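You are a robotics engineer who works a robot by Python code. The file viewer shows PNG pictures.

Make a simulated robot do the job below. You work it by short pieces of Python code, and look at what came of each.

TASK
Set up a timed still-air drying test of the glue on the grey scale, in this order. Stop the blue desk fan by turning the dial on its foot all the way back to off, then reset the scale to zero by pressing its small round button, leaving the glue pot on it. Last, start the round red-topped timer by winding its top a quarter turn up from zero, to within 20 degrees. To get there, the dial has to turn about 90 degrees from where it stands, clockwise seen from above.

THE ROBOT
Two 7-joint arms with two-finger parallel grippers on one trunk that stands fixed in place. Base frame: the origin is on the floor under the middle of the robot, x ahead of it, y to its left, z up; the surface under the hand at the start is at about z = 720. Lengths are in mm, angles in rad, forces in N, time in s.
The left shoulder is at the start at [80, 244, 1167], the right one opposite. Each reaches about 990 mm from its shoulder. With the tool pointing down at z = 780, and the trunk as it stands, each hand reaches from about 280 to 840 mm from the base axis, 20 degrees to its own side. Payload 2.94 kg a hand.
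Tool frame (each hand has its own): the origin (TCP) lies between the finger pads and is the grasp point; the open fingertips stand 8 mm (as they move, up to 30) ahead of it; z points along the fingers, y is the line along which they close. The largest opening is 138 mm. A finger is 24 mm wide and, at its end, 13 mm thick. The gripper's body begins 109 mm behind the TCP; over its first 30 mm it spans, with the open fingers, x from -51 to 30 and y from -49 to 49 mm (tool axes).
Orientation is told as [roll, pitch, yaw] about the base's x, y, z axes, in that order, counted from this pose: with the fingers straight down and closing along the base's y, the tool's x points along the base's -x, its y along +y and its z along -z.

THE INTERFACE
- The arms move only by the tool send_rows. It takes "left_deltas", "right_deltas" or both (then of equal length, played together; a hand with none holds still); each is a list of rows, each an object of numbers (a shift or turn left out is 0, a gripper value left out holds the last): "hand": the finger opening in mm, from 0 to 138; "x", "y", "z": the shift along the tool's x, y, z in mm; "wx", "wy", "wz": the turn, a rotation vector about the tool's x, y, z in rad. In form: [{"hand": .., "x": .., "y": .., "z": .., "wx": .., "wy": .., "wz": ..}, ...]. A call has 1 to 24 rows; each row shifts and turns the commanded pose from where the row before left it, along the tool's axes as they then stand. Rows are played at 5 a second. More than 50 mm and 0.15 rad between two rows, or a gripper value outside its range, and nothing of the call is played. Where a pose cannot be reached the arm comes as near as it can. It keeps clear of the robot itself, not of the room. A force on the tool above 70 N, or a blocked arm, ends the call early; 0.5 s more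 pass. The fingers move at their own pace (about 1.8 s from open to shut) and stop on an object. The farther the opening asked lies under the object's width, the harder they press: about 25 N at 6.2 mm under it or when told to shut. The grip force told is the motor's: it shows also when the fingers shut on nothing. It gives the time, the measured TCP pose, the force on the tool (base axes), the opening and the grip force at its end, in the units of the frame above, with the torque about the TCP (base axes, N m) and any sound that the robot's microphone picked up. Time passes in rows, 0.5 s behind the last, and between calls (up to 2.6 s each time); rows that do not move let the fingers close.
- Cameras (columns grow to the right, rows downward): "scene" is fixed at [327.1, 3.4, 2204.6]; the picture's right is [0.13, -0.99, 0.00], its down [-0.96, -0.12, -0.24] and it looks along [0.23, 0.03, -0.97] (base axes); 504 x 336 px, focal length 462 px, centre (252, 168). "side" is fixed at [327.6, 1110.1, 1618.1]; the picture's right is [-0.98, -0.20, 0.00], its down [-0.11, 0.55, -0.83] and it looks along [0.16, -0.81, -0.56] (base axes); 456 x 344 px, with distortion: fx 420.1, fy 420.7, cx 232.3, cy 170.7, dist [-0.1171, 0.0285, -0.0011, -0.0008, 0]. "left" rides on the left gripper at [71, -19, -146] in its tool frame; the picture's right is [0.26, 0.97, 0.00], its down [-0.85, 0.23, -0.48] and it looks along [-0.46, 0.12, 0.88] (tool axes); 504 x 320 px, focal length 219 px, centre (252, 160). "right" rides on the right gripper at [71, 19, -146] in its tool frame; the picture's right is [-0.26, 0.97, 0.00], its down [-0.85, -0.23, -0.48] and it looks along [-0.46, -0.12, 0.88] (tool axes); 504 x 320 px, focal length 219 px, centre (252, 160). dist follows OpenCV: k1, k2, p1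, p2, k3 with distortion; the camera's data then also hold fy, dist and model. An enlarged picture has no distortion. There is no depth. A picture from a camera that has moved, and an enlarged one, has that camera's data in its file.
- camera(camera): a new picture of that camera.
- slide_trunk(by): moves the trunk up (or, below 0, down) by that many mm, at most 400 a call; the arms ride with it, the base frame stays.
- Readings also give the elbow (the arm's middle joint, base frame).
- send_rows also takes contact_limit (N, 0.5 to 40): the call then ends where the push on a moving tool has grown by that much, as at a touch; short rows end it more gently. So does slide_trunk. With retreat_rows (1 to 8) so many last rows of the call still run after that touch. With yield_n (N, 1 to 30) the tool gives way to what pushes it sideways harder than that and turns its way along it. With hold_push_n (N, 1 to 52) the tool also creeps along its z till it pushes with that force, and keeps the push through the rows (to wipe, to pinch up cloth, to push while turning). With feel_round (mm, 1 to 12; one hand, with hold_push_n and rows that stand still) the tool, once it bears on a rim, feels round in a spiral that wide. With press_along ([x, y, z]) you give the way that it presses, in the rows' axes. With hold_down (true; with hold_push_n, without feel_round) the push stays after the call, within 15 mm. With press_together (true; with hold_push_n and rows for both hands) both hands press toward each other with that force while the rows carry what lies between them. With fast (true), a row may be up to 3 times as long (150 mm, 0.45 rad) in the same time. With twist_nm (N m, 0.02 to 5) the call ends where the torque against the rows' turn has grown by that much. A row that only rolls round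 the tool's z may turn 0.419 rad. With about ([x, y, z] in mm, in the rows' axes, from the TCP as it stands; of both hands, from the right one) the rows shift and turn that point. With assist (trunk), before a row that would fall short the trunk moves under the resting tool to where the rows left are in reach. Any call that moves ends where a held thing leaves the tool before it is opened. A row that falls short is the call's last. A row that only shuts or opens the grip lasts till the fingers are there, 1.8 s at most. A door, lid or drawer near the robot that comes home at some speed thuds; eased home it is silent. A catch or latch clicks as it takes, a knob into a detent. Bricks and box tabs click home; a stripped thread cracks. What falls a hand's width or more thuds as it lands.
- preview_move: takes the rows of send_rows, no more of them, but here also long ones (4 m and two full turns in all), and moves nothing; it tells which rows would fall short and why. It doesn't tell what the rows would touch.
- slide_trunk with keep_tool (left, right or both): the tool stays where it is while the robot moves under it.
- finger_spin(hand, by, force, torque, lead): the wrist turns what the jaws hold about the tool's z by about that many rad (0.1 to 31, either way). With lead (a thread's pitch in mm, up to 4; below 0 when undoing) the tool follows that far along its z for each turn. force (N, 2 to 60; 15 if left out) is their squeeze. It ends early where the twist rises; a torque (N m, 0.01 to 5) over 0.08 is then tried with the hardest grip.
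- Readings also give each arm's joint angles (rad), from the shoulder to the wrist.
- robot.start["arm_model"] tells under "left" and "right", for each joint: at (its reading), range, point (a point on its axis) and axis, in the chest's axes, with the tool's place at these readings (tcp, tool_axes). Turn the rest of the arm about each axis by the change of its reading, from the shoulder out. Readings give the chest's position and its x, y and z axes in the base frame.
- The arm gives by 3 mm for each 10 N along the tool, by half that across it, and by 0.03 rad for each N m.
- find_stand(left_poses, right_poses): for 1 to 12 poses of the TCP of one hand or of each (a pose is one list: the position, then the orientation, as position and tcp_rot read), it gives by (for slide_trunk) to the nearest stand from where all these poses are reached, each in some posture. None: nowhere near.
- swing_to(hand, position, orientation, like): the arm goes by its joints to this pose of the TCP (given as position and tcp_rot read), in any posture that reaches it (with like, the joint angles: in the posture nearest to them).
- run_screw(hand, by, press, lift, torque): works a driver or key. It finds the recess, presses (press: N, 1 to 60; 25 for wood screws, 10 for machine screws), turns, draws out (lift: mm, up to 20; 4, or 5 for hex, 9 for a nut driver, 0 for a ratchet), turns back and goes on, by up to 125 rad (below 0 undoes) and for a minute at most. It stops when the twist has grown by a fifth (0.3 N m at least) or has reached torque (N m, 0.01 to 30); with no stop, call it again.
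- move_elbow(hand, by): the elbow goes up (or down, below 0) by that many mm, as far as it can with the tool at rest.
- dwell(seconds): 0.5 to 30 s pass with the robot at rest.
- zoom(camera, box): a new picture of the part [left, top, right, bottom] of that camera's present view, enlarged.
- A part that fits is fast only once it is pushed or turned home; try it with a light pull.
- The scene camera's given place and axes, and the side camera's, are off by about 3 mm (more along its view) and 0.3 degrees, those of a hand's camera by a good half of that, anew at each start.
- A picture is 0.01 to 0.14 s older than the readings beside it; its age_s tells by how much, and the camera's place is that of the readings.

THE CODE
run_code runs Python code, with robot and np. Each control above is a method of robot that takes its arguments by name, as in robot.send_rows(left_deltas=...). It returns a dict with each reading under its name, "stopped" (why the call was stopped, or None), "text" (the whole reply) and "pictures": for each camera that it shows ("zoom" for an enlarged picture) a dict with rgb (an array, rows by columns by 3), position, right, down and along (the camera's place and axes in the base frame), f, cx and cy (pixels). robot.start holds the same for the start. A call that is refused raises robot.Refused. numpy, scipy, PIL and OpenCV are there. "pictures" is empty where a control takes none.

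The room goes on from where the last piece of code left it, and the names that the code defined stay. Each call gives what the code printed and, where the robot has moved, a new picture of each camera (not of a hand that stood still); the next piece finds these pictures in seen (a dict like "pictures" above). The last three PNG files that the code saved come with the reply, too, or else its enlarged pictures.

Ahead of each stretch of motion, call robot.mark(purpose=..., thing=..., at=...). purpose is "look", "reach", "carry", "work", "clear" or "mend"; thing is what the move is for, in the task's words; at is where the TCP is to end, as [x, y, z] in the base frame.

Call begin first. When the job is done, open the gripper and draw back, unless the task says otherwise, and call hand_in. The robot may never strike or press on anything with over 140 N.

Request:
begin()

```text
The code runs in /workdir/runs/start0.
time: 0.0
left_position: [672.2, 281.3, 1053.0]
left_tcp_rot: [0.0, 0.0, 0.001]
left_wrist_force: [0.6, -0.2, -0.1]
left_moment: [0.0, 0.02, 0.0]
left_opening: 138.2
left_grasp_force: 0.0
left_joint angles: [1.382, 0.948, -0.717, 1.545, 1.51, -2.007, 0.852]
left_elbow: [392.4, 456.0, 1163.0]
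right_position: [669.3, -184.6, 1126.2]
right_tcp_rot: [0.0, 0.0, 0.0]
right_wrist_force: [-0.7, 0.8, 0.0]
right_moment: [0.01, -0.02, -0.04]
right_opening: 137.7
right_grasp_force: 0.0
right_joint angles: [1.644, 0.846, -0.871, 1.457, 1.656, -2.007, 1.0]
right_elbow: [420.1, -394.2, 1229.3]
trunk travel left (down, up): [-325.0, 409.0]
chest position: [37.9, 1.2, 1156.9]
chest axes: [[0.9947, 0.0, -0.1027], [0.0, 1.0, -0.0001], [0.1027, 0.0001, 0.9947]]
at 0 s; pictures: scene, right, left, side
```

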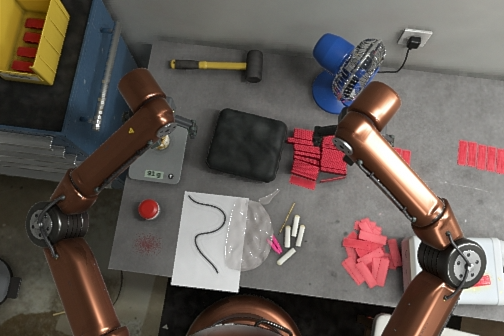

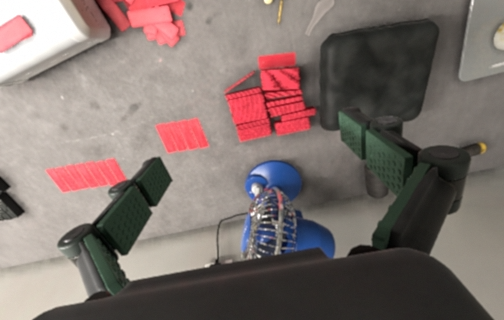

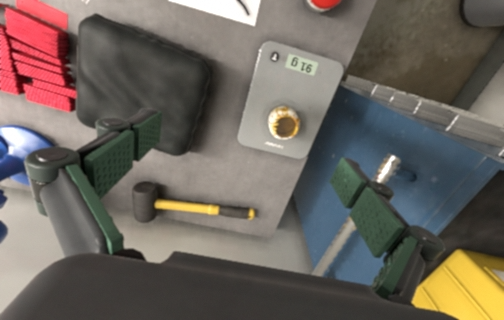

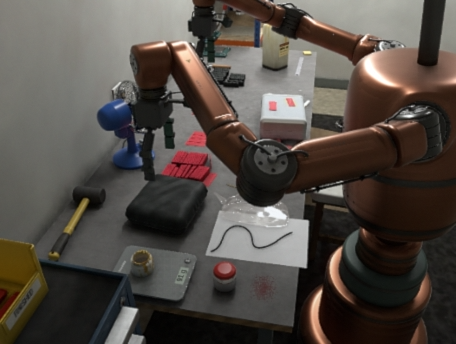

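```python
from PIL import Image
import json
print(robot.start.keys())
print(json.dumps(robot.start['arm_model']))
for k,p in robot.start['pictures'].items():
    print(k,{a:b for a,b in p.items() if a!='rgb'})
Z={}
def zs(cam,box,name):
    r=robot.zoom(camera=cam,box=box)
    p=r['pictures']['zoom']; Z[name]=p
    Image.fromarray(p['rgb']).save(name+'.png')
    print(name,p['rgb'].shape,{a:b for a,b in p.items() if a!='rgb'})
    return p
zs('right',[225,145,345,265],'r_fan')
zs('scene',[295,20,405,130],'s_fan')
zs('side',[85,70,185,180],'d_fan')
```

```text
dict_keys(['stopped', 'text', 'time', 'left_position', 'left_tcp_rot', 'left_wrist_force', 'left_moment', 'left_opening', 'left_grasp_force', 'left_joint angles', 'left_elbow', 'right_position', 'right_tcp_rot', 'right_wrist_force', 'right_moment', 'right_opening', 'right_grasp_force', 'right_joint angles', 'right_elbow', 'trunk travel left (down, up)', 'chest position', 'chest axes', 'pictures', 'arm_model'])
{"left": {"at": [1.38248, 0.94702, -0.71785, 1.54392, 1.50901, -2.00748, 0.85172], "range": [[-1.15192, 2.96706], [-0.40143, 2.56563], [-2.56563, 2.56563], [0.03491, 2.51327], [-2.86234, 2.86234], [-2.00713, 2.00713], [-3.00197, 3.00197]], "point": [[19.8, 174.9, -2.9], [41.3, 243.5, 14.1], [129.3, 313.2, 18.1], [351.5, 453.6, 42.7], [436.8, 398.5, 96.8], [615.3, 281.6, 215.0], [620.9, 281.6, 160.3]], "axis": [[0.0001, -0.9553, -0.2956], [0.1868, -0.2904, 0.9385], [-0.7837, -0.6201, -0.0358], [0.3233, -0.358, -0.8759], [-0.5511, 0.6812, -0.4819], [-0.7478, -0.6595, -0.077], [-0.1025, 0.0, 0.9947]], "slides": [false, false, false, false, false, false, false], "tcp": [641.6, 281.6, -40.6], "tool_axes": [[-0.9947, -0.0011, -0.1025], [-0.0011, 1.0, -0.0001], [0.1025, 0.0, -0.9947]]}, "right": {"at": [1.64445, 0.84666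, -0.87005, 1.45683, 1.65684, -2.00748, 1.00025], "range": [[-1.15192, 2.96706], [-0.40143, 2.56563], [-2.56563, 2.56563], [0.03491, 2.51327], [-2.86234, 2.86234], [-2.00713, 2.00713], [-3.00197, 3.00197]], "point": [[19.8, -175.0, -2.9], [41.6, -242.0, 19.5], [137.3, -295.7, 43.5], [371.6, -394.9, 113.8], [446.2, -328.6, 171.0], [605.2, -184.7, 287.3], [610.8, -184.7, 232.6]], "axis": [[-0.0001, -0.9554, 0.2955], [0.074, -0.2947, -0.9527], [0.8519, -0.478, 0.214], [-0.3908, -0.3083, 0.8673], [0.4432, 0.7628, 0.4708], [0.8373, -0.5399, 0.0864], [0.1026, 0.0, -0.9947]], "slides": [false, false, false, false, false, false, false], "tcp": [631.5, -184.7, 31.7], "tool_axes": [[-0.9947, -0.0004, -0.1026], [-0.0003, 1.0, -0.0001], [0.1026, 0.0, -0.9947]]}}
scene {'position': array([ 327.1,    3.4, 2204.6]), 'right': array([ 0.1274, -0.9918,  0.    ]), 'down': array([-0.9637, -0.1238, -0.2367]), 'along': array([ 0.2347,  0.0302, -0.9716]), 'f': 461.6, 'cx': 252.0, 'cy': 168.0, 'age_s': 0.097}
right {'position': array([ 599.3, -165.3, 1272.5]), 'right': array([2.622e-01, 9.651e-01, 1.000e-04]), 'down': array([ 0.849 , -0.2306,  0.4753]), 'along': array([ 0.4588, -0.1245, -0.8798]), 'f': 219.0, 'cx': 252.0, 'cy': 160.0, 'age_s': 0.096}
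left {'position': array([ 600.5,  261.8, 1198.8]), 'right': array([-2.631e-01,  9.648e-01,  3.000e-04]), 'down': array([0.8485, 0.2313, 0.4761]), 'along': array([ 0.4593,  0.1255, -0.8793]), 'f': 219.0, 'cx': 252.0, 'cy': 160.0, 'age_s': 0.099}
side {'position': array([ 327.6, 1110.1, 1618.1]), 'right': array([-0.9808, -0.1952,  0.    ]), 'down': array([-0.109 ,  0.5479, -0.8294]), 'along': array([ 0.1619, -0.8135, -0.5586]), 'f': 420.1, 'cx': 232.3, 'cy': 170.7, 'fy': 420.7, 'dist': array([-0.1171,  0.0285, -0.0011, -0.0008,  0.    ]), 'model': 'radial', 'age_s': 0.091}
r_fan (320, 504, 3) {'position': array([ 598.4, -165.5, 1274.2]), 'right': array([2.624e-01, 9.650e-01, 3.000e-04]), 'down': array([ 0.8495, -0.2311,  0.4744]), 'along': array([ 0.4578, -0.1242, -0.8803]), 'f': 584.1, 'cx': 164.0, 'cy': 40.0, 'age_s': 0.093}
s_fan (336, 504, 3) {'position': array([ 327.1,    3.4, 2204.6]), 'right': array([ 0.1274, -0.9918,  0.    ]), 'down': array([-0.9637, -0.1238, -0.2367]), 'along': array([ 0.2347,  0.0302, -0.9716]), 'f': 1409.9, 'cx': -47.3, 'cy': 452.1, 'age_s': 0.097}
d_fan (347, 456, 3) {'position': array([ 327.6, 1110.1, 1618.1]), 'right': array([-0.9808, -0.1952,  0.    ]), 'down': array([-0.109 ,  0.5479, -0.8294]), 'along': array([ 0.1619, -0.8135, -0.5586]), 'f': 1301.2, 'cx': 533.9, 'cy': 317.3, 'age_s': 0.118}
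at 2 s; pictures: r_fan.png, s_fan.png, d_fan.png
```

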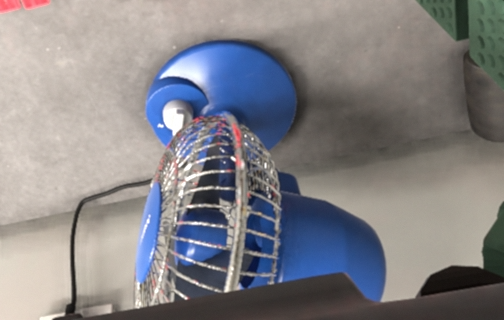

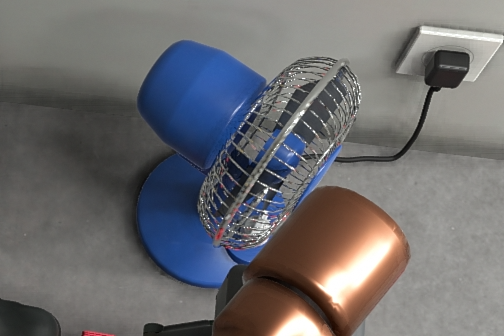

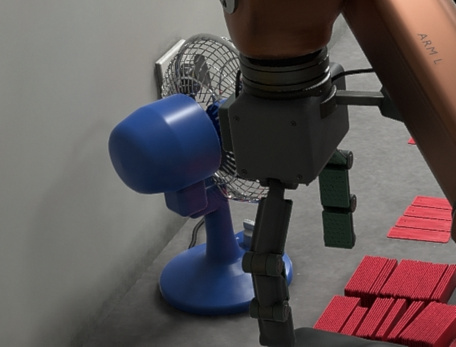

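```python
zs('right',[240,168,280,200],'r_dial')
zs('side',[120,130,160,170],'d_dial')
zs('scene',[325,78,365,115],'s_dial')
```

```text
r_dial (320, 504, 3) {'position': array([ 598.4, -165.5, 1274.2]), 'right': array([2.624e-01, 9.650e-01, 3.000e-04]), 'down': array([ 0.8495, -0.2311,  0.4744]), 'along': array([ 0.4578, -0.1242, -0.8803]), 'f': 2190.2, 'cx': 172.0, 'cy': -80.0, 'age_s': 0.119}
d_dial (347, 456, 3) {'position': array([ 327.6, 1110.1, 1618.1]), 'right': array([-0.9808, -0.1952,  0.    ]), 'down': array([-0.109 ,  0.5479, -0.8294]), 'along': array([ 0.1619, -0.8135, -0.5586]), 'f': 3621.9, 'cx': 1028.9, 'cy': 352.7, 'age_s': 0.101}
s_dial (336, 504, 3) {'position': array([ 327.1,    3.4, 2204.6]), 'right': array([ 0.1274, -0.9918,  0.    ]), 'down': array([-0.9637, -0.1238, -0.2367]), 'along': array([ 0.2347,  0.0302, -0.9716]), 'f': 4191.6, 'cx': -592.5, 'cy': 817.3, 'age_s': 0.093}
at 5 s; pictures: r_dial.png, d_dial.png, s_dial.png
```

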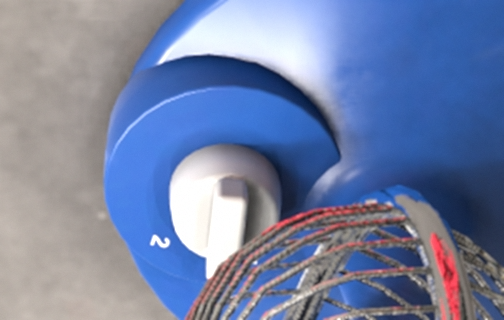

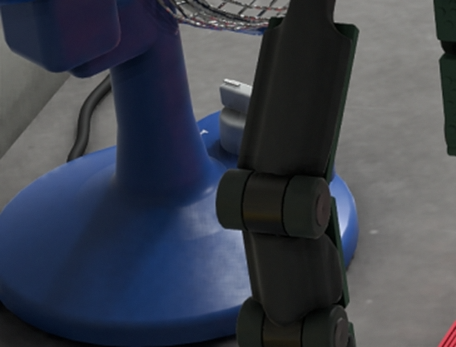

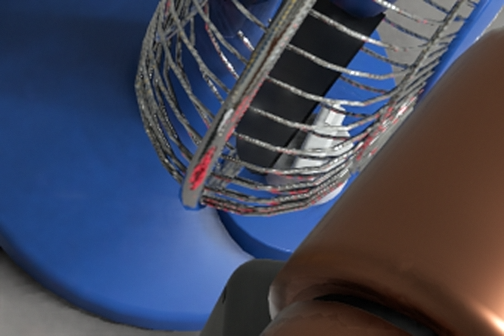

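```python
zs('left',[235,35,345,160],'l_scale')
zs('scene',[115,150,195,230],'s_scale')
zs('side',[110,235,250,315],'d_scale')
```

```text
l_scale (320, 504, 3) {'position': array([ 601.6,  263.1, 1201.3]), 'right': array([-2.638e-01,  9.646e-01, -1.000e-04]), 'down': array([0.8489, 0.2323, 0.4747]), 'along': array([ 0.4579,  0.1252, -0.8801]), 'f': 560.7, 'cx': 154.7, 'cy': 320.0, 'age_s': 0.097}
s_scale (336, 504, 3) {'position': array([ 327.1,    3.4, 2204.6]), 'right': array([ 0.1274, -0.9918,  0.    ]), 'down': array([-0.9637, -0.1238, -0.2367]), 'along': array([ 0.2347,  0.0302, -0.9716]), 'f': 1938.6, 'cx': 659.4, 'cy': 75.6, 'age_s': 0.105}
d_scale (347, 456, 3) {'position': array([ 327.6, 1110.1, 1618.1]), 'right': array([-0.9808, -0.1952,  0.    ]), 'down': array([-0.109 ,  0.5479, -0.8294]), 'along': array([ 0.1619, -0.8135, -0.5586]), 'f': 1337.5, 'cx': 398.5, 'cy': -164.4, 'age_s': 0.106}
at 6 s; pictures: l_scale.png, s_scale.png, d_scale.png
```

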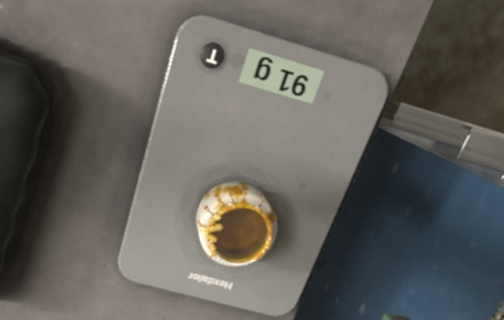

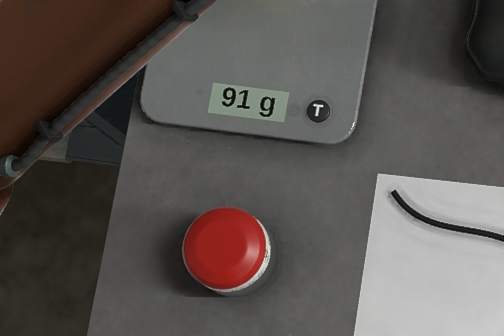

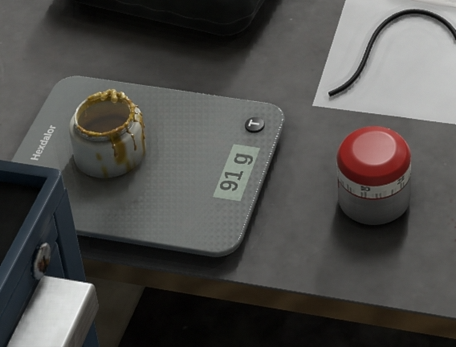

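```python
zs('side',[202,256,248,298],'d_timer')
zs('scene',[128,192,170,226],'s_timer')
zs('left',[290,0,360,40],'l_timer')
```

```text
d_timer (347, 456, 3) {'position': array([ 327.6, 1110.1, 1618.1]), 'right': array([-0.9808, -0.1952,  0.    ]), 'down': array([-0.109 ,  0.5479, -0.8294]), 'along': array([ 0.1619, -0.8135, -0.5586]), 'f': 3387.3, 'cx': 287.2, 'cy': -690.9, 'age_s': 0.103}
s_timer (336, 504, 3) {'position': array([ 327.1,    3.4, 2204.6]), 'right': array([ 0.1274, -0.9918,  0.    ]), 'down': array([-0.9637, -0.1238, -0.2367]), 'along': array([ 0.2347,  0.0302, -0.9716]), 'f': 4561.5, 'cx': 1269.9, 'cy': -237.2, 'age_s': 0.111}
l_timer (320, 504, 3) {'position': array([ 601.6,  263.1, 1201.3]), 'right': array([-2.638e-01,  9.646e-01, -1.000e-04]), 'down': array([0.849 , 0.2323, 0.4747]), 'along': array([ 0.4579,  0.1251, -0.8801]), 'f': 1577.0, 'cx': -273.6, 'cy': 1152.0, 'age_s': 0.113}
at 8 s; pictures: d_timer.png, s_timer.png, l_timer.png
```

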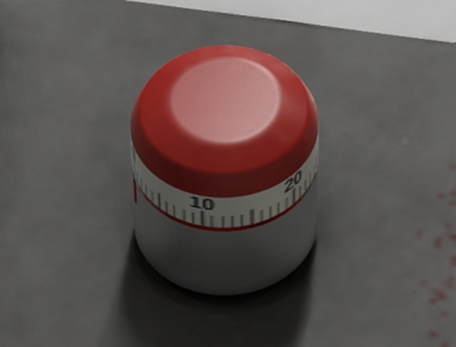

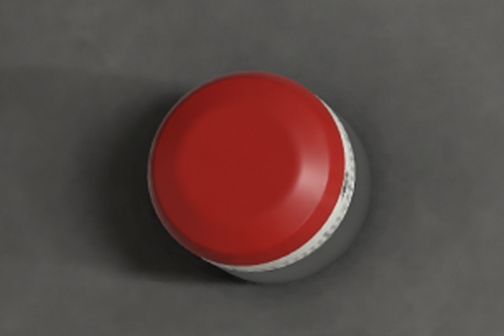

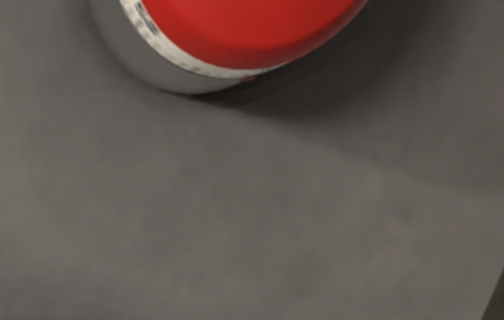

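```python
def ray(p,u,v):
    d=p['along']+p['right']*(u-p['cx'])/p['f']+p['down']*(v-p['cy'])/p.get('fy',p['f'])
    return np.array(p['position'],float),d/np.linalg.norm(d)
def tri(*obs):
    A=np.zeros((3,3));b=np.zeros(3);R=[]
    for n,u,v in obs:
        o,d=ray(Z[n] if isinstance(n,str) else n,u,v);M=np.eye(3)-np.outer(d,d);A+=M;b+=M@o;R.append((o,M))
    X=np.linalg.solve(A,b)
    return X.round(1),[round(float(np.linalg.norm(M@(X-o))),1) for o,M in R]
def onz(n,u,v,z):
    o,d=ray(Z[n] if isinstance(n,str) else n,u,v);return (o+d*(z-o[2])/d[2]).round(1)
def proj(n,X):
    p=Z[n] if isinstance(n,str) else n
    d=np.array(X,float)-p['position'];w=d@p['along']
    return np.array([p['cx']+p['f']*(d@p['right'])/w,p['cy']+p['f']*(d@p['down'])/w])
print('button',tri(('l_scale',212,56),('s_scale',318,110),('d_scale',255,124)))
print('button',tri(('l_scale',212,56),('d_scale',255,124)),tri(('s_scale',318,110),('d_scale',255,124)))
print('timer top',tri(('d_timer',225,99),('s_timer',241,165)))
print('pot',tri(('l_scale',241,234),('d_scale',104,113)))
print('ridge far',tri(('r_dial',222,268),('d_dial',226,82),('s_dial',334,108)))
print('ridge far',tri(('r_dial',222,268),('d_dial',226,82)))
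for z in (750,760,770,780): print(z,onz('r_dial',232,179,z),onz('r_dial',221,278,z),onz('r_dial',160,241,z),onz('d_dial',204,132,z))
print('foot',onz('r_fan',222,100,725),onz('r_fan',222,41,725),onz('r_fan',297,100,725),onz('r_fan',146,100,725),onz('d_fan',226,281,725))
```

```text
button (array([617. , 308.9, 742.5]), [3.0, 3.1, 0.3])
button (array([615.4, 310.7, 744.3]), [0.9, 0.9]) (array([618.8, 307.3, 740.4]), [1.2, 1.2])
timer top (array([500. , 351.6, 782. ]), [0.6, 0.6])
pot (array([727.7, 366.2, 790.4]), [2.2, 2.2])
ridge far (array([ 975.3, -252.7,  780.2]), [7.6, 4.8, 2.9])
ridge far (array([ 972.8, -251.1,  781.2]), [6.1, 6.1])
750 [ 958.  -245.1  750. ] [ 991.9 -257.2  750. ] [ 974.  -271.1  750. ] [ 997.3 -261.   750. ]
760 [ 951.2 -243.5  760. ] [ 984.3 -255.4  760. ] [ 966.8 -269.1  760. ] [ 989.5 -245.2  760. ]
770 [ 944.3 -242.   770. ] [ 976.8 -253.7  770. ] [ 959.6 -267.1  770. ] [ 981.8 -229.4  770. ]
780 [ 937.5 -240.5  780. ] [ 969.3 -251.9  780. ] [ 952.5 -265.1  780. ] [ 974.1 -213.6  780. ]
foot [ 975.6 -199.9  725. ] [ 901.5 -183.5  725. ] [ 997.9 -118.1  725. ] [ 953.  -282.8  725. ] [ 989.8 -195.2  725. ]
at 8 s; pictures: none, as the robot has not moved
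```

```python
def big(cam,box,name,S=6):
    # stitch zooms into one large undistorted picture (no motion)
    import cv2
    l,t,r,b=box
    p0=robot.zoom(camera=cam,box=box)['pictures']['zoom']
    H0,W0=p0['rgb'].shape[:2]
    fb={'scene':461.6,'side':420.1,'left':219.,'right':219.}[cam]
    k=S*fb/p0['f']
    W,H=int(W0*k),int(H0*k)
    out=cv2.resize(p0['rgb'],(W,H),interpolation=cv2.INTER_CUBIC)
    P=dict(p0);P['f']=p0['f']*k;P['cx']=p0['cx']*k;P['cy']=p0['cy']*k
    tw,th=W0/S,H0/S
    nx=int(np.ceil((r-l)/(tw*0.95)));ny=int(np.ceil((b-t)/(th*0.95)))
    for i in range(nx):
        for j in range(ny):
            x0=l+(r-l-tw)*(i/(nx-1) if nx>1 else .5);y0=t+(b-t-th)*(j/(ny-1) if ny>1 else .5)
            q=robot.zoom(camera=cam,box=[max(0,x0),max(0,y0),min(W0,x0+tw),min(H0,y0+th)])['pictures']['zoom']
            s=P['f']/q['f'];M=np.array([[s,0,P['cx']-s*q['cx']],[0,s,P['cy']-s*q['cy']]])
            w=cv2.warpAffine(q['rgb'],M,(W,H),flags=cv2.INTER_CUBIC);m=cv2.warpAffine(np.ones(q['rgb'].shape[:2],np.float32),M,(W,H))>0.999
            out[m]=w[m]
    P['rgb']=out;Z[name]=P;Image.fromarray(out).save(name+'.png');print(name,out.shape,nx,ny);return P
big('side',[90,72,170,175],'D_fan');big('scene',[305,25,395,120],'S_fan');big('right',[235,155,340,260],'R_fan');
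```

```text
D_fan (629, 827, 3) 2 2
S_fan (570, 855, 3) 2 2
R_fan (629, 992, 3) 2 3
at 12 s; pictures: D_fan.png, S_fan.png, R_fan.png
```

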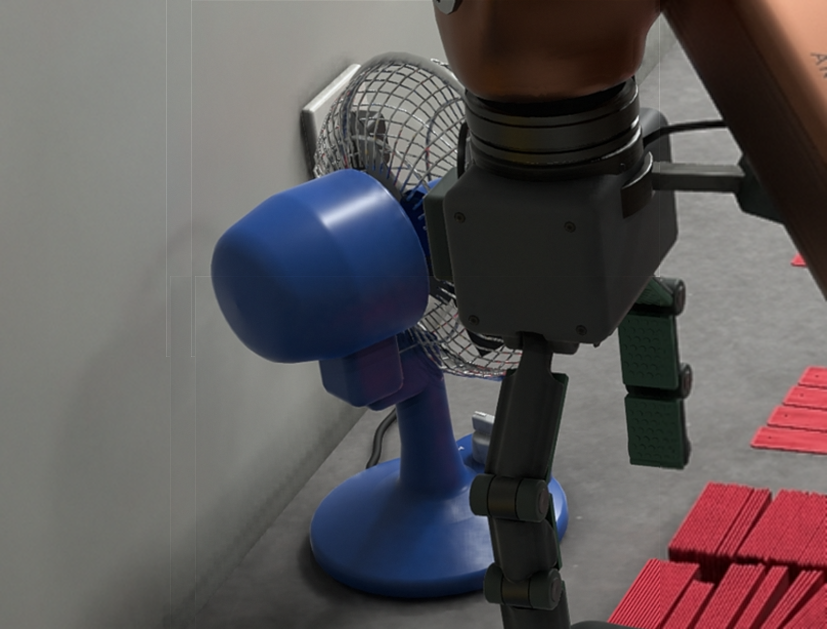

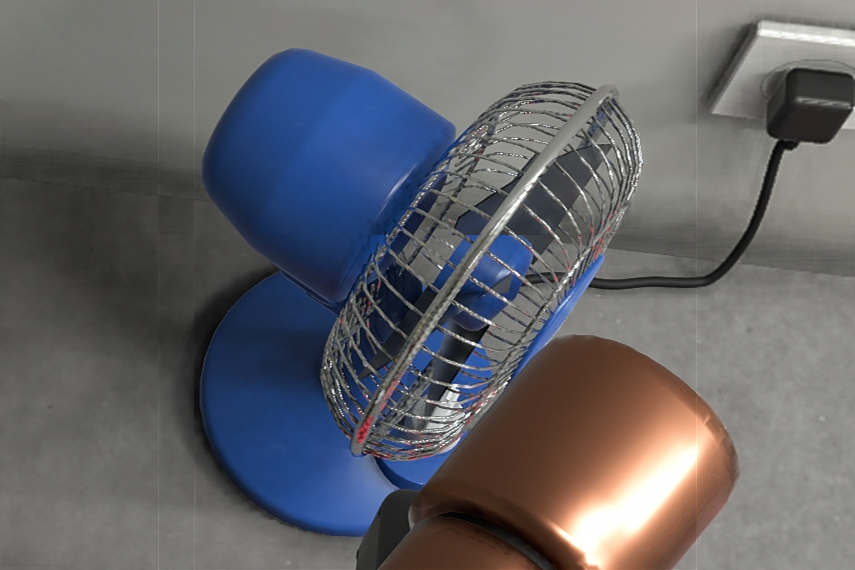

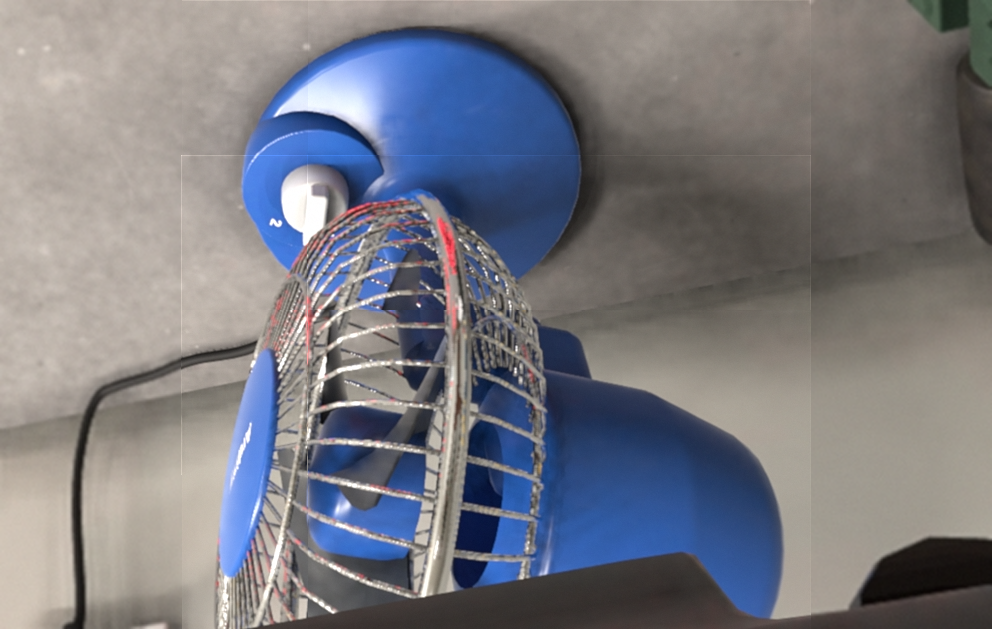

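```python
from scipy.optimize import least_squares
from scipy.spatial.transform import Rotation as Rot
def circ(C,n,R,N=720):
    n=np.array(n,float)/np.linalg.norm(n);a=np.cross(n,[0,0,1.]) if abs(n[2])<.9 else np.cross(n,[0,1.,0]);a/=np.linalg.norm(a);b=np.cross(n,a)
    t=np.linspace(0,2*np.pi,N);return np.array(C)+R*(np.outer(np.cos(t),a)+np.outer(np.sin(t),b))
def projN(n,X):
    p=Z[n] if isinstance(n,str) else n
    d=np.atleast_2d(X)-p['position'];w=d@p['along']
    return np.c_[p['cx']+p['f']*(d@p['right'])/w,p['cy']+p['f']*(d@p['down'])/w]
def cres(pts,obs):
    r=[]
    for n,uv in obs.items():
        q=projN(n,pts);s=np.linalg.norm(pts.mean(0)-Z[n]['position'])/Z[n]['f']
        a=q[:-1];d=q[1:]-a
        for u in uv:
            t=np.clip(((u-a)*d).sum(1)/(d*d).sum(1),0,1);r.append(np.linalg.norm(a+t[:,None]*d-u,axis=1).min()*s)
    return np.array(r)
ring={'S_fan':[(357,452),(372,412),(404,358),(447,293),(500,217),(560,143),(600,96),(615,92)],
'R_fan':[(422,196),(443,230),(456,290),(461,370),(455,460),(441,550),(433,590)],
'D_fan':[(400,55),(440,62),(362,76),(335,125)]}
f=lambda x:cres(circ(x[:3],[np.cos(x[3])*np.cos(x[4]),np.sin(x[3])*np.cos(x[4]),np.sin(x[4])],x[5]),ring)
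s=least_squares(f,[960,-240,930,-2,0,90]);print('ring',s.x.round(2),np.degrees(s.x[3:5]),f(s.x).round(1));RING=s.x
foot={'S_fan':[(203,380),(215,320),(245,293),(215,450),(260,505),(330,533)],'R_fan':[(430,27),(500,42),(560,100),(580,170),(560,235),(330,52),(280,95)],'D_fan':[(310,535),(335,575),(400,595),(470,595),(567,510),(335,490)]}
f=lambda x:cres(circ(x[:3],[0,0,1],x[3]),foot)
s=least_squares(f,[975,-198,725,78]);print('foot',s.x.round(1),f(s.x).round(1))
for z in (745,750,755,760):
    pl={'R_fan':[(247,170),(265,143),(310,130),(350,138),(382,168),(246,200)]}
    f=lambda x:cres(circ([x[0],x[1],z],[0,0,1],x[2]),pl)
    s=least_squares(f,[955,-248,35]);print('plinth',z,s.x.round(1),f(s.x).round(1))
```

```text
ring [ 9.7326e+02 -2.3652e+02  9.2816e+02 -2.0900e+00 -2.0000e-02  1.0998e+02] [-119.53734693   -0.95674983] [1.2 0.3 1.2 1.6 2.  0.2 0.2 0.7 1.1 1.8 1.  0.2 0.2 0.6 0.9 0.3 3.1 3.2
 2.3]
foot [ 990.7 -205.3  723.7   86.9] [3.4 2.5 0.1 3.7 3.6 4.3 6.9 7.5 2.3 0.5 2.1 3.5 0.2 0.1 2.5 1.6 1.7 5.7
 4.7]
plinth 745 [ 962.6 -248.6   34.5] [0.1 1.  0.5 0.6 0.5 0.4]
plinth 750 [ 959.1 -247.8   34.1] [0.1 1.  0.5 0.6 0.5 0.4]
plinth 755 [ 955.7 -247.1   33.8] [0.1 1.  0.5 0.6 0.5 0.4]
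plinth 760 [ 952.2 -246.3   33.5] [0.1 1.  0.5 0.6 0.5 0.4]
at 12 s; pictures: none, as the robot has not moved
```

```python
R0=np.diag([-1.,1,-1])
def Rrpy(r): return Rot.from_euler('xyz',r).as_matrix()@R0
def rpy(R): return Rot.from_matrix(R@R0.T).as_euler('xyz')
def Rae(a,e): return Rrpy([0,-np.radians(90-e),np.radians(a)])
ST=dict(robot.start)
def upd(r):
    for k,v in r.items():
        if k not in('pictures',): ST[k]=v
    return r
def pose(h): return np.array(ST[h+'_position'],float),Rrpy(ST[h+'_tcp_rot'])
def to_rows(p,R,poses,hands=None):
    rows=[]
    for i,(q,Q) in enumerate(poses):
        d=R.T@(q-p);w=Rot.from_matrix(R.T@Q).as_rotvec()
        row=dict(zip(('x','y','z','wx','wy','wz'),map(float,np.r_[d,w])))
        if hands is not None and hands[i] is not None: row['hand']=float(hands[i])
        rows.append(row);p,R=q,Q
    return rows
def ease(n,a=0.25):
    t=(np.arange(n)+.5)/n;v=np.minimum(1,np.minimum(t,1-t)/a*.8+.2) if a>0 else np.ones(n);return np.cumsum(v)/v.sum()
def line(p,R,q,Q,n,a=0.25,bow=None):
    w=Rot.from_matrix(R.T@Q).as_rotvec();q=np.array(q,float)
    return [(p+(q-p)*s+(0 if bow is None else np.array(bow)*4*s*(1-s)),R@Rot.from_rotvec(w*s).as_matrix()) for s in ease(n,a)]
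D=np.array([958,-248,778.])
def P6(p,R): return [float(v) for v in np.r_[p,rpy(R)]]
for e in (25,35):
  for azs in ((-18,15,50),(15,50,85),(30,65,100)):
    r=robot.find_stand(right_poses=[P6(D,Rae(a,e)) for a in azs]);print(e,azs,r['text'])
p,R=pose('right')
for e in (30,35):
    Ps=[(D-150*Rae(20,e)[:,2],Rae(20,e)),(D,Rae(20,e))]+[(D,Rae(a,e)) for a in (35,50,65,80,95)]
    print(robot.preview_move(right_deltas=to_rows(p,R,Ps))['text'])
```

```text
25 (-18, 15, 50) by: -300.0
25 (15, 50, 85) by: None
25 (30, 65, 100) by: None
35 (-18, 15, 50) by: -300.0
35 (15, 50, 85) by: None
35 (30, 65, 100) by: None
right hand would fall short: row 3, 4, 5, 6, 7 (row 3: joint 3 at its end (1 is at the shoulder); short by 2.0 mm and 0.14 rad; no clear posture reaches the last pose from here; with assist the robot looks for a place from which the rows are in reach)
right hand would fall short: row 3, 4, 5, 6, 7 (row 3: the arm is stretched; short by 1.0 mm and 0.157 rad; no clear posture reaches the last pose from here; with assist the robot looks for a place from which the rows are in reach)
at 14 s; pictures: scene, side
```

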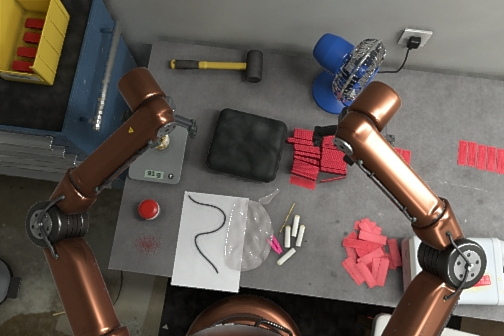

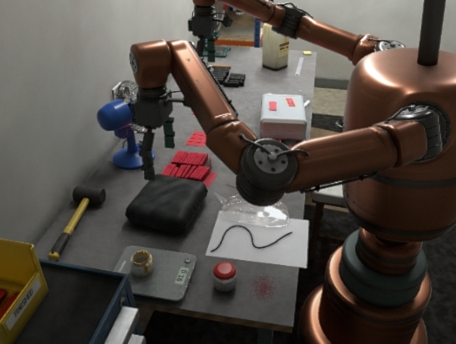

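```python
for e in (15,25,35,45):
    print(e,[(a,robot.find_stand(right_poses=[P6(D,Rae(a,e))]).get('by')) for a in (-30,-18,0,20,35,45,50,55,60,70,80)])
print(robot.find_stand(right_poses=[P6(D,Rae(50,25))]))
```

```text
15 [(-30, -300.0), (-18, -200.0), (0, -200.0), (20, -200.0), (35, -300.0), (45, -300.0), (50, -300.0), (55, -300.0), (60, -300.0), (70, None), (80, None)]
25 [(-30, -300.0), (-18, -200.0), (0, -200.0), (20, -300.0), (35, -300.0), (45, -300.0), (50, -300.0), (55, -300.0), (60, -300.0), (70, None), (80, None)]
35 [(-30, -300.0), (-18, -300.0), (0, -200.0), (20, -300.0), (35, -300.0), (45, -300.0), (50, -300.0), (55, -300.0), (60, -300.0), (70, None), (80, None)]
45 [(-30, -300.0), (-18, -300.0), (0, -300.0), (20, -300.0), (35, -300.0), (45, -300.0), (50, -300.0), (55, -300.0), (60, -300.0), (70, None), (80, None)]
{'stopped': None, 'text': 'by: -300.0', 'by': -300.0, 'pictures': {}}
at 16 s; pictures: scene, side
```

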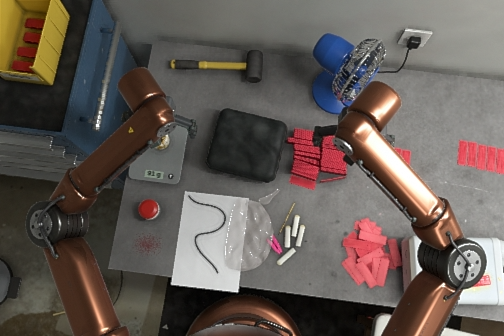

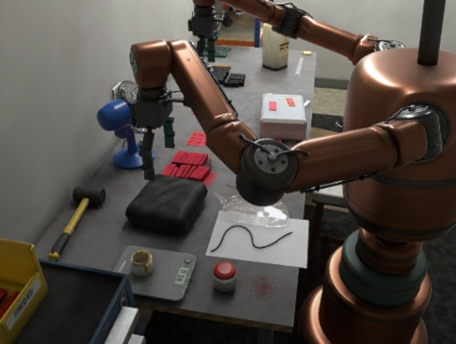

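```python
Rd=Rrpy([0,0,0])
rp=[P6(D,Rae(55,30))]
for pos in ([617,309,770],[617,309,850],[617,309,900],[617,309,950],[672,281,1053],[500,352,790],[500,352,850]):
    print(pos,[(yw,robot.find_stand(right_poses=rp,left_poses=[P6(pos,Rrpy([0,0,np.radians(yw)]))]).get('by')) for yw in (-90,-45,0,45,90)])
# how far ahead can a level tool reach at each height, and at which trunk height
for z in (700,800,900,1000,1100,1200):
    print(z,[(x,robot.find_stand(right_poses=[P6([x,-244,z],Rae(0,0))]).get('by')) for x in (1000,1030,1060,1090,1120,1150,1180)])
zs('scene',[330,195,504,320],'s_box');zs('side',[160,85,320,205],'d_box');zs('right',[0,0,330,200],'r_box');
```

```text
[617, 309, 770] [(-90, -300.0), (-45, -300.0), (0, -300.0), (45, -300.0), (90, -300.0)]
[617, 309, 850] [(-90, -300.0), (-45, -300.0), (0, -300.0), (45, -300.0), (90, -300.0)]
[617, 309, 900] [(-90, -300.0), (-45, -300.0), (0, -300.0), (45, -300.0), (90, -300.0)]
[617, 309, 950] [(-90, -300.0), (-45, -300.0), (0, -300.0), (45, -300.0), (90, -300.0)]
[672, 281, 1053] [(-90, -300.0), (-45, -300.0), (0, -300.0), (45, -300.0), (90, -300.0)]
[500, 352, 790] [(-90, -300.0), (-45, -300.0), (0, -300.0), (45, -300.0), (90, -300.0)]
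[500, 352, 850] [(-90, -300.0), (-45, -300.0), (0, -300.0), (45, -300.0), (90, -300.0)]
code10:8: UserWarning: Gimbal lock detected. Setting third angle to zero since it is not possible to uniquely determine all angles.
  print(z,[(x,robot.find_stand(right_poses=[P6([x,-244,z],Rae(0,0))]).get('by')) for x in (1000,1030,1060,1090,1120,1150,1180)])
700 [(1000, -300.0), (1030, -300.0), (1060, -300.0), (1090, -300.0), (1120, -300.0), (1150, None), (1180, None)]
800 [(1000, -300.0), (1030, -300.0), (1060, -300.0), (1090, -300.0), (1120, -300.0), (1150, -300.0), (1180, None)]
900 [(1000, -200.0), (1030, -300.0), (1060, -300.0), (1090, -300.0), (1120, -300.0), (1150, -300.0), (1180, None)]
1000 [(1000, -200.0), (1030, -300.0), (1060, -300.0), (1090, -300.0), (1120, -300.0), (1150, None), (1180, None)]
1100 [(1000, -300.0), (1030, -300.0), (1060, -300.0), (1090, -300.0), (1120, None), (1150, None), (1180, None)]
1200 [(1000, -200.0), (1030, -200.0), (1060, -200.0), (1090, None), (1120, None), (1150, None), (1180, None)]
s_box (336, 504, 3) {'position': array([ 327.1,    3.4, 2204.6]), 'right': array([ 0.1274, -0.9918,  0.    ]), 'down': array([-0.9637, -0.1238, -0.2367]), 'along': array([ 0.2347,  0.0302, -0.9716]), 'f': 1240.7, 'cx': -173.4, 'cy': -72.6, 'age_s': 0.115}
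d_box (347, 456, 3) {'position': array([ 327.6, 1110.1, 1618.1]), 'right': array([-0.9808, -0.1952,  0.    ]), 'down': array([-0.109 ,  0.5479, -0.8294]), 'along': array([ 0.1619, -0.8135, -0.5586]), 'f': 1186.7, 'cx': 205.5, 'cy': 246.6, 'age_s': 0.116}
r_box (320, 504, 3) {'position': array([ 598.4, -165.5, 1274.2]), 'right': array([2.624e-01, 9.650e-01, 4.000e-04]), 'down': array([ 0.8494, -0.2311,  0.4744]), 'along': array([ 0.4578, -0.1242, -0.8803]), 'f': 334.5, 'cx': 384.9, 'cy': 244.4, 'age_s': 0.107}
at 19 s; pictures: scene, side, s_box.png, d_box.png, r_box.png
```

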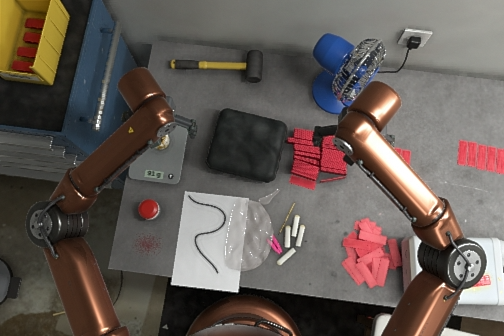

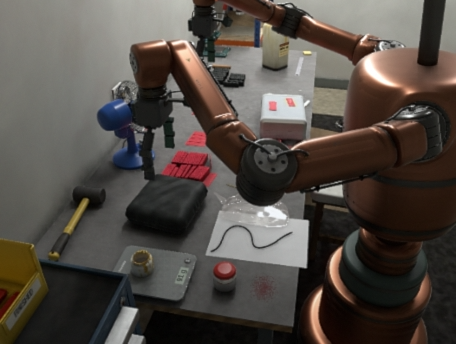

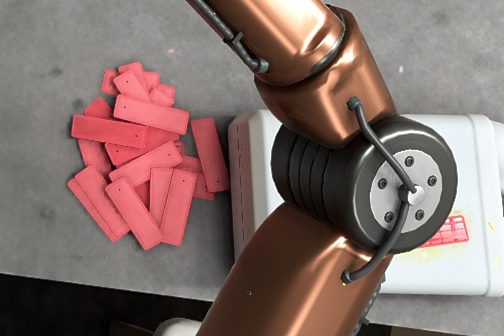

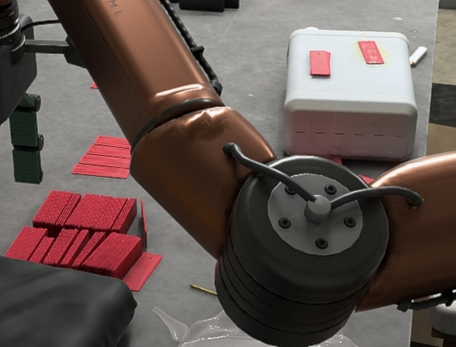

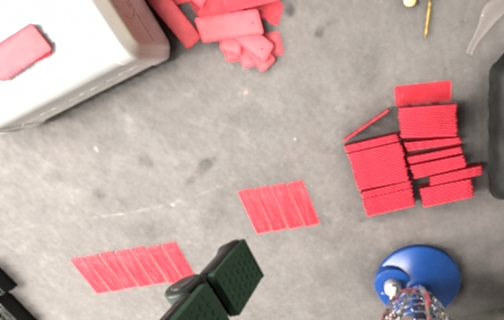

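```python
print('tile1',tri(('d_box',320,63),('r_box',22,52)));print('tile2',tri(('d_box',371,52),('s_box',441,231)))
print('box bottom corner',onz('s_box',230,120,720),onz('r_box',168,58,720),onz('d_box',284,158,720))
print('tiles stack',tri(('d_box',53,190),('r_box',366,214)),tri(('d_box',137,200),('r_box',346,150)))
for u,v in[(366,216),(414,206),(423,207),(472,199),(482,170),(345,140),(240,190),(303,180),(318,222),(257,233)]: print((u,v),onz('r_box',u,v,735))
AM=robot.start['arm_model']
def fk(h,q,cp=None,cR=None):
    m=AM[h];R=np.eye(3);t=np.zeros(3);pts=[]
    for i in range(7):
        P=np.array(m['point'][i]);a=np.array(m['axis'][i]);a=a/np.linalg.norm(a)
        pts.append(R@P+t)
        Ri=Rot.from_rotvec(a*(q[i]-m['at'][i])).as_matrix()
        t=t+R@(P-Ri@P);R=R@Ri
    tcp=R@np.array(m['tcp'])+t;T=R@np.array(m['tool_axes']).T
    cp=np.array(ST['chest position']) if cp is None else cp;cR=np.array(ST['chest axes']).T if cR is None else cR
    return cp+cR@tcp,cR@T,[cp+cR@x for x in pts]
for h in('left','right'):
    a,b,c=fk(h,ST[h+'_joint angles']);print(a.round(1),rpy(b).round(3),np.round(c))
```

```text
tile1 (array([ 479.7, -559.2,  835.7]), [1.2, 1.2])
tile2 (array([ 410.1, -660. ,  814.3]), [0.7, 0.7])
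box bottom corner [ 513.4 -455.2  720. ] [ 508.5 -466.2  720. ] [ 517.7 -458.2  720. ]
tiles stack (array([ 813.5, -255.3,  746.4]), [5.7, 5.7]) (array([ 696.3, -254.5,  746.7]), [0.4, 0.4])
(366, 216) [ 815.6 -258.7  735. ]
(414, 206) [ 819.4 -173.4  735. ]
(423, 207) [ 825.3 -158.8  735. ]
(472, 199) [832.9 -75.1 735. ]
(482, 170) [787.1 -52.1 735. ]
(345, 140) [ 683.  -253.2  735. ]
(240, 190) [ 714.4 -449.6  735. ]
(303, 180) [ 726.  -340.8  735. ]
(318, 222) [ 804.4 -343.9  735. ]
(257, 233) [ 796.  -457.3  735. ]
[ 671.7  282.9 1050.8] [-0.001 -0.     0.001] [[  57.  176. 1152.]
 [  80.  245. 1167.]
 [ 168.  314. 1162.]
 [ 392.  455. 1163.]
 [ 482.  400. 1208.]
 [ 672.  283. 1308.]
 [ 672.  283. 1253.]]
[ 669.4 -183.3 1123. ] [-0.001  0.     0.001] [[  57. -174. 1152.]
 [  81. -241. 1172.]
 [ 179. -294. 1186.]
 [ 419. -394. 1232.]
 [ 499. -327. 1281.]
 [ 670. -183. 1380.]
 [ 669. -183. 1325.]]
at 19 s; pictures: none, as the robot has not moved
```

```python
import cv2
RC=RING[:3];RN=np.array([np.cos(RING[3]),np.sin(RING[3]),0])
prof=[(-32,80),(-18,103),(0,111),(20,106),(38,95),(52,72),(64,42)]
def overlay(n,curves,name,sc=1):
    im=cv2.resize(Z[n]['rgb'],None,fx=sc,fy=sc,interpolation=cv2.INTER_CUBIC).copy()
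    for c,col in curves:
        q=projN(n,c)*sc
        cv2.polylines(im,[np.round(q*8).astype(np.int32)],False,col,1,cv2.LINE_AA,3)
    Image.fromarray(im).save(name+'.png')
cs=[(circ(RC+RN*s,RN,r),(0,255,0) if s else (255,255,0)) for s,r in prof]
for n in('R_fan','S_fan','D_fan'): overlay(n,cs,'o_'+n)
```

```text
at 19 s; pictures: o_R_fan.png, o_S_fan.png, o_D_fan.png
```

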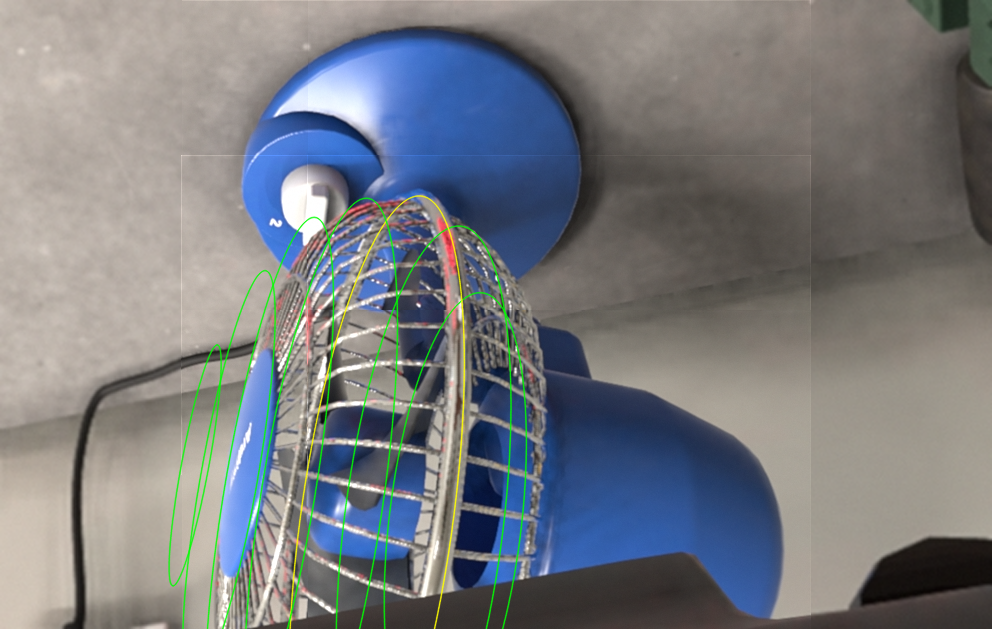

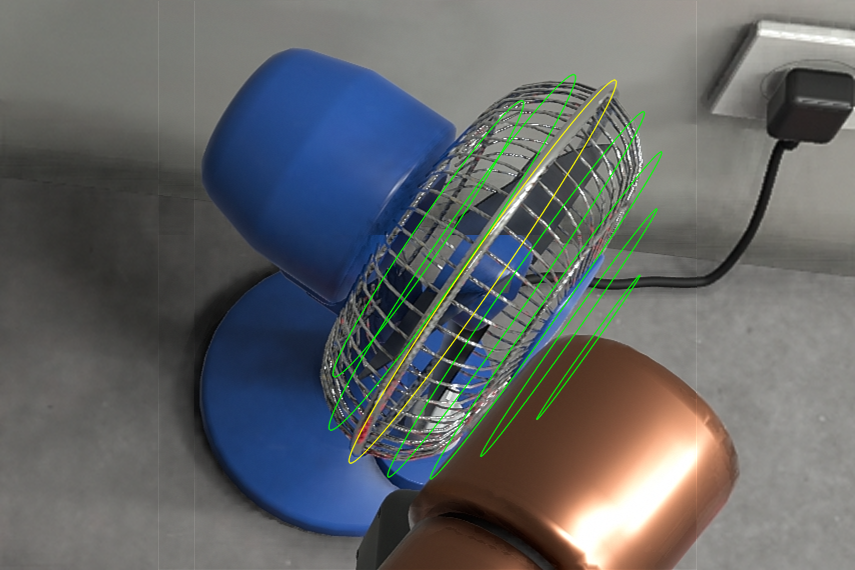

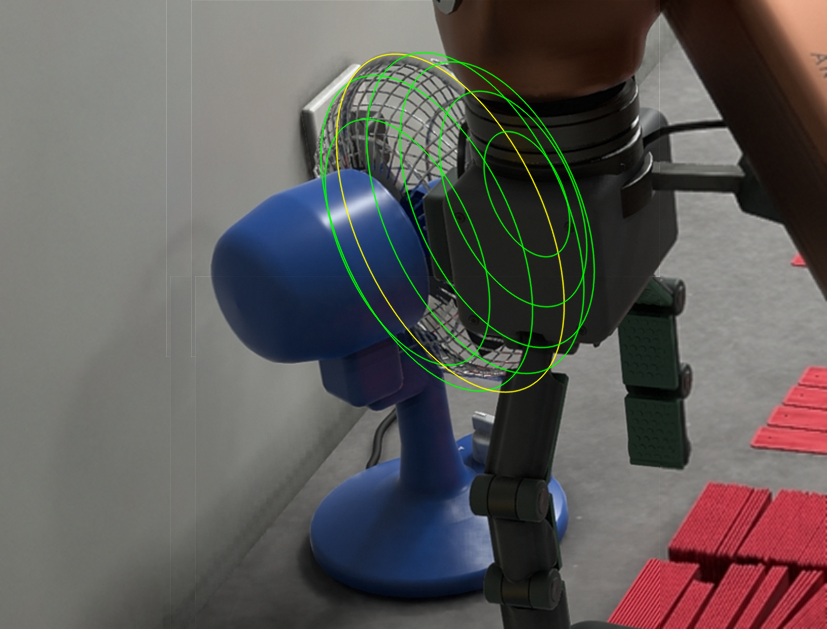

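```python
def boxpts(x0,x1,y0,y1,z0,z1,st=6):
    g=[np.linspace(a,b,max(2,int((b-a)/st)+1)) for a,b in((x0,x1),(y0,y1),(z0,z1))]
    return np.array(np.meshgrid(*g)).reshape(3,-1).T
def gpts(op=50):
    return {'fing':np.vstack([boxpts(-12,12,-op/2-14,op/2+14,-20,28),boxpts(-16,16,-op/2-26,op/2+26,-109,-20)]),'body':boxpts(-51,32,-49,49,-200,-109),'cam':boxpts(50,100,-10,48,-190,-135)}
RC=np.array([973,-236,931.])
def dcage(X,cyl=False):
    d=X-RC;s=d@RN;r=np.linalg.norm(d-np.outer(s,RN),axis=1)
    poly=np.array([(-32,0),(-32,80),(-18,100),(0,109),(20,103),(34,88),(42,66),(48,42),(48,0)] if not cyl else [(-32,0),(-32,107),(46,107),(46,0)],float)
    a=poly[:-1];e=poly[1:]-a;u=np.c_[s,r][:,None,:]-a
    t=np.clip((u*e).sum(2)/(e*e).sum(1),0,1);dist=np.linalg.norm(u-t[...,None]*e,axis=2).min(1)
    inside=((e[:,0]*u[...,1]-e[:,1]*u[...,0])<=0).all(1)
    return np.where(inside,-dist,dist)
def clear(p,R,op=50):
    o={}
    for k,g in gpts(op).items():
        X=p+g@R.T;o[k]=(round(dcage(X).min()),round(dcage(X,True).min()),round(X[:,2].min()))
    return o
for e in(20,25,30,35):
    for a in(-18,-5,10,30,55):
        R=Rae(a,e);p=np.array([956,-247,768.])-R[:,2]*14
        print(e,a,clear(p,R,30))
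```

```text
20 -18 {'fing': (33, 32, 752), 'body': (25, 20, 780), 'cam': (125, 120, 725)}
20 -5 {'fing': (35, 30, 752), 'body': (32, 19, 780), 'cam': (131, 119, 725)}
20 10 {'fing': (38, 29, 752), 'body': (41, 23, 780), 'cam': (137, 121, 725)}
20 30 {'fing': (40, 28, 752), 'body': (57, 36, 780), 'cam': (150, 128, 725)}
20 55 {'fing': (42, 27, 752), 'body': (74, 65, 780), 'cam': (158, 139, 725)}
25 -18 {'fing': (29, 27, 751), 'body': (14, 8, 791), 'cam': (115, 110, 740)}
25 -5 {'fing': (31, 25, 751), 'body': (21, 8, 791), 'cam': (121, 109, 740)}
25 10 {'fing': (35, 24, 751), 'body': (30, 12, 791), 'cam': (128, 112, 740)}
25 30 {'fing': (37, 24, 751), 'body': (47, 27, 791), 'cam': (142, 120, 740)}
25 55 {'fing': (38, 23, 751), 'body': (64, 57, 791), 'cam': (151, 133, 740)}
30 -18 {'fing': (23, 21, 751), 'body': (3, -2, 802), 'cam': (105, 100, 756)}
30 -5 {'fing': (27, 19, 751), 'body': (9, -2, 802), 'cam': (111, 99, 756)}
30 10 {'fing': (31, 19, 751), 'body': (19, 1, 802), 'cam': (119, 102, 756)}
30 30 {'fing': (34, 19, 751), 'body': (36, 17, 802), 'cam': (133, 111, 756)}
30 55 {'fing': (35, 19, 751), 'body': (53, 48, 802), 'cam': (145, 127, 756)}
35 -18 {'fing': (17, 13, 750), 'body': (-9, -13, 812), 'cam': (94, 89, 772)}
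35 -5 {'fing': (21, 12, 750), 'body': (-2, -11, 812), 'cam': (101, 88, 772)}
35 10 {'fing': (25, 12, 750), 'body': (8, -6, 812), 'cam': (109, 92, 772)}
35 30 {'fing': (30, 13, 750), 'body': (25, 9, 812), 'cam': (124, 102, 772)}
35 55 {'fing': (32, 14, 750), 'body': (43, 38, 812), 'cam': (137, 121, 772)}
at 19 s; pictures: none, as the robot has not moved
```

```python
zs('side',[250,30,456,344],'d_trunk');zs('scene',[95,230,345,336],'s_edge');zs('side',[110,30,230,190],'d_hand')
S0=robot.start['pictures']['scene']
for u,v in[(106,269),(140,274),(172,283),(238,292),(260,289),(300,295),(350,301),(400,307)]: print((u,v),onz(S0,u,v,720))
```

```text
d_trunk (347, 456, 3) {'position': array([ 327.6, 1110.1, 1618.1]), 'right': array([-0.9808, -0.1952,  0.    ]), 'down': array([-0.109 ,  0.5479, -0.8294]), 'along': array([ 0.1619, -0.8135, -0.5586]), 'f': 441.3, 'cx': 196.2, 'cy': 154.3, 'age_s': 0.109}
s_edge (336, 504, 3) {'position': array([ 327.1,    3.4, 2204.6]), 'right': array([ 0.1274, -0.9918,  0.    ]), 'down': array([-0.9637, -0.1238, -0.2367]), 'along': array([ 0.2347,  0.0302, -0.9716]), 'f': 930.5, 'cx': 316.5, 'cy': -2.7, 'age_s': 0.101}
d_hand (347, 456, 3) {'position': array([ 327.6, 1110.1, 1618.1]), 'right': array([-0.9808, -0.1952,  0.    ]), 'down': array([-0.109 ,  0.5479, -0.8294]), 'along': array([ 0.1619, -0.8135, -0.5586]), 'f': 893.9, 'cx': 363.3, 'cy': 305.2, 'age_s': 0.112}
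(106, 269) [303.2 463.  720. ]
(140, 274) [301.8 354.2 720. ]
(172, 283) [287.5 250.1 720. ]
(238, 292) [286.9  42.2 720. ]
(260, 289) [304.5 -24.5 720. ]
(300, 295) [ 302.5 -149.8  720. ]
(350, 301) [ 304.4 -305.   720. ]
(400, 307) [ 306.2 -459.4  720. ]
at 21 s; pictures: d_trunk.png, s_edge.png, d_hand.png
```

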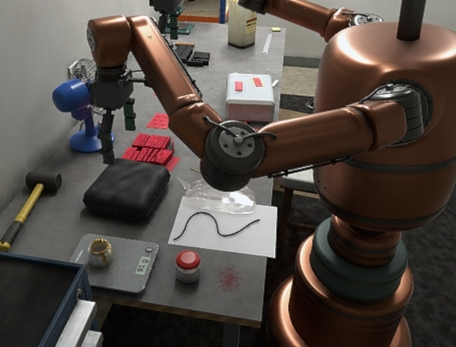

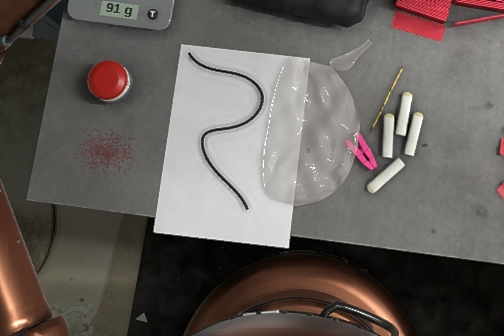

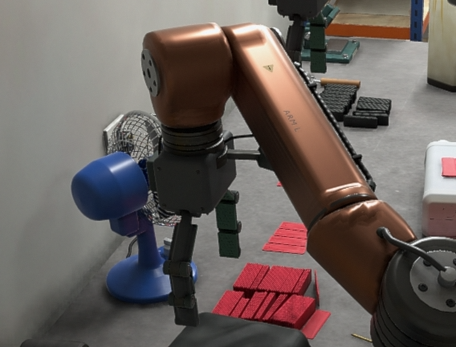

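```python
def show(r):
    upd(r)
    print('stopped',r['stopped'])
    print(r['text'])
pr,Rr=pose('right');pl,Rl=pose('left')
n=11
tr=np.array([815,-280,1136.]);tl=np.array([617,309,1045.])
rr=to_rows(pr,Rr,line(pr,Rr,tr,Rae(5,30),n),[60]*n)
rl=to_rows(pl,Rl,line(pl,Rl,tl,Rrpy([0,0,0]),n),[0]*n)
print(max(np.linalg.norm([r['wx'],r['wy'],r['wz']]) for r in rr))
for z in (1136,1050,980,930,880,836): print(z,clear(np.array([815,-280,z]),Rae(5,30),60))
print(robot.preview_move(left_deltas=rl,right_deltas=rr)['text'])
```

```text
0.11912772244736687
1136 {'fing': (127, 114, 1112), 'body': (256, 241, 1163), 'cam': (278, 261, 1117)}
1050 {'fing': (73, 56, 1026), 'body': (209, 192, 1077), 'cam': (237, 220, 1031)}
980 {'fing': (46, 24, 956), 'body': (174, 157, 1007), 'cam': (216, 197, 961)}
930 {'fing': (40, 19, 906), 'body': (153, 135, 957), 'cam': (209, 190, 911)}
880 {'fing': (48, 27, 856), 'body': (140, 121, 907), 'cam': (209, 190, 861)}
836 {'fing': (65, 48, 812), 'body': (136, 116, 863), 'cam': (216, 197, 817)}
every row is in reach
at 23 s; pictures: scene, side
```

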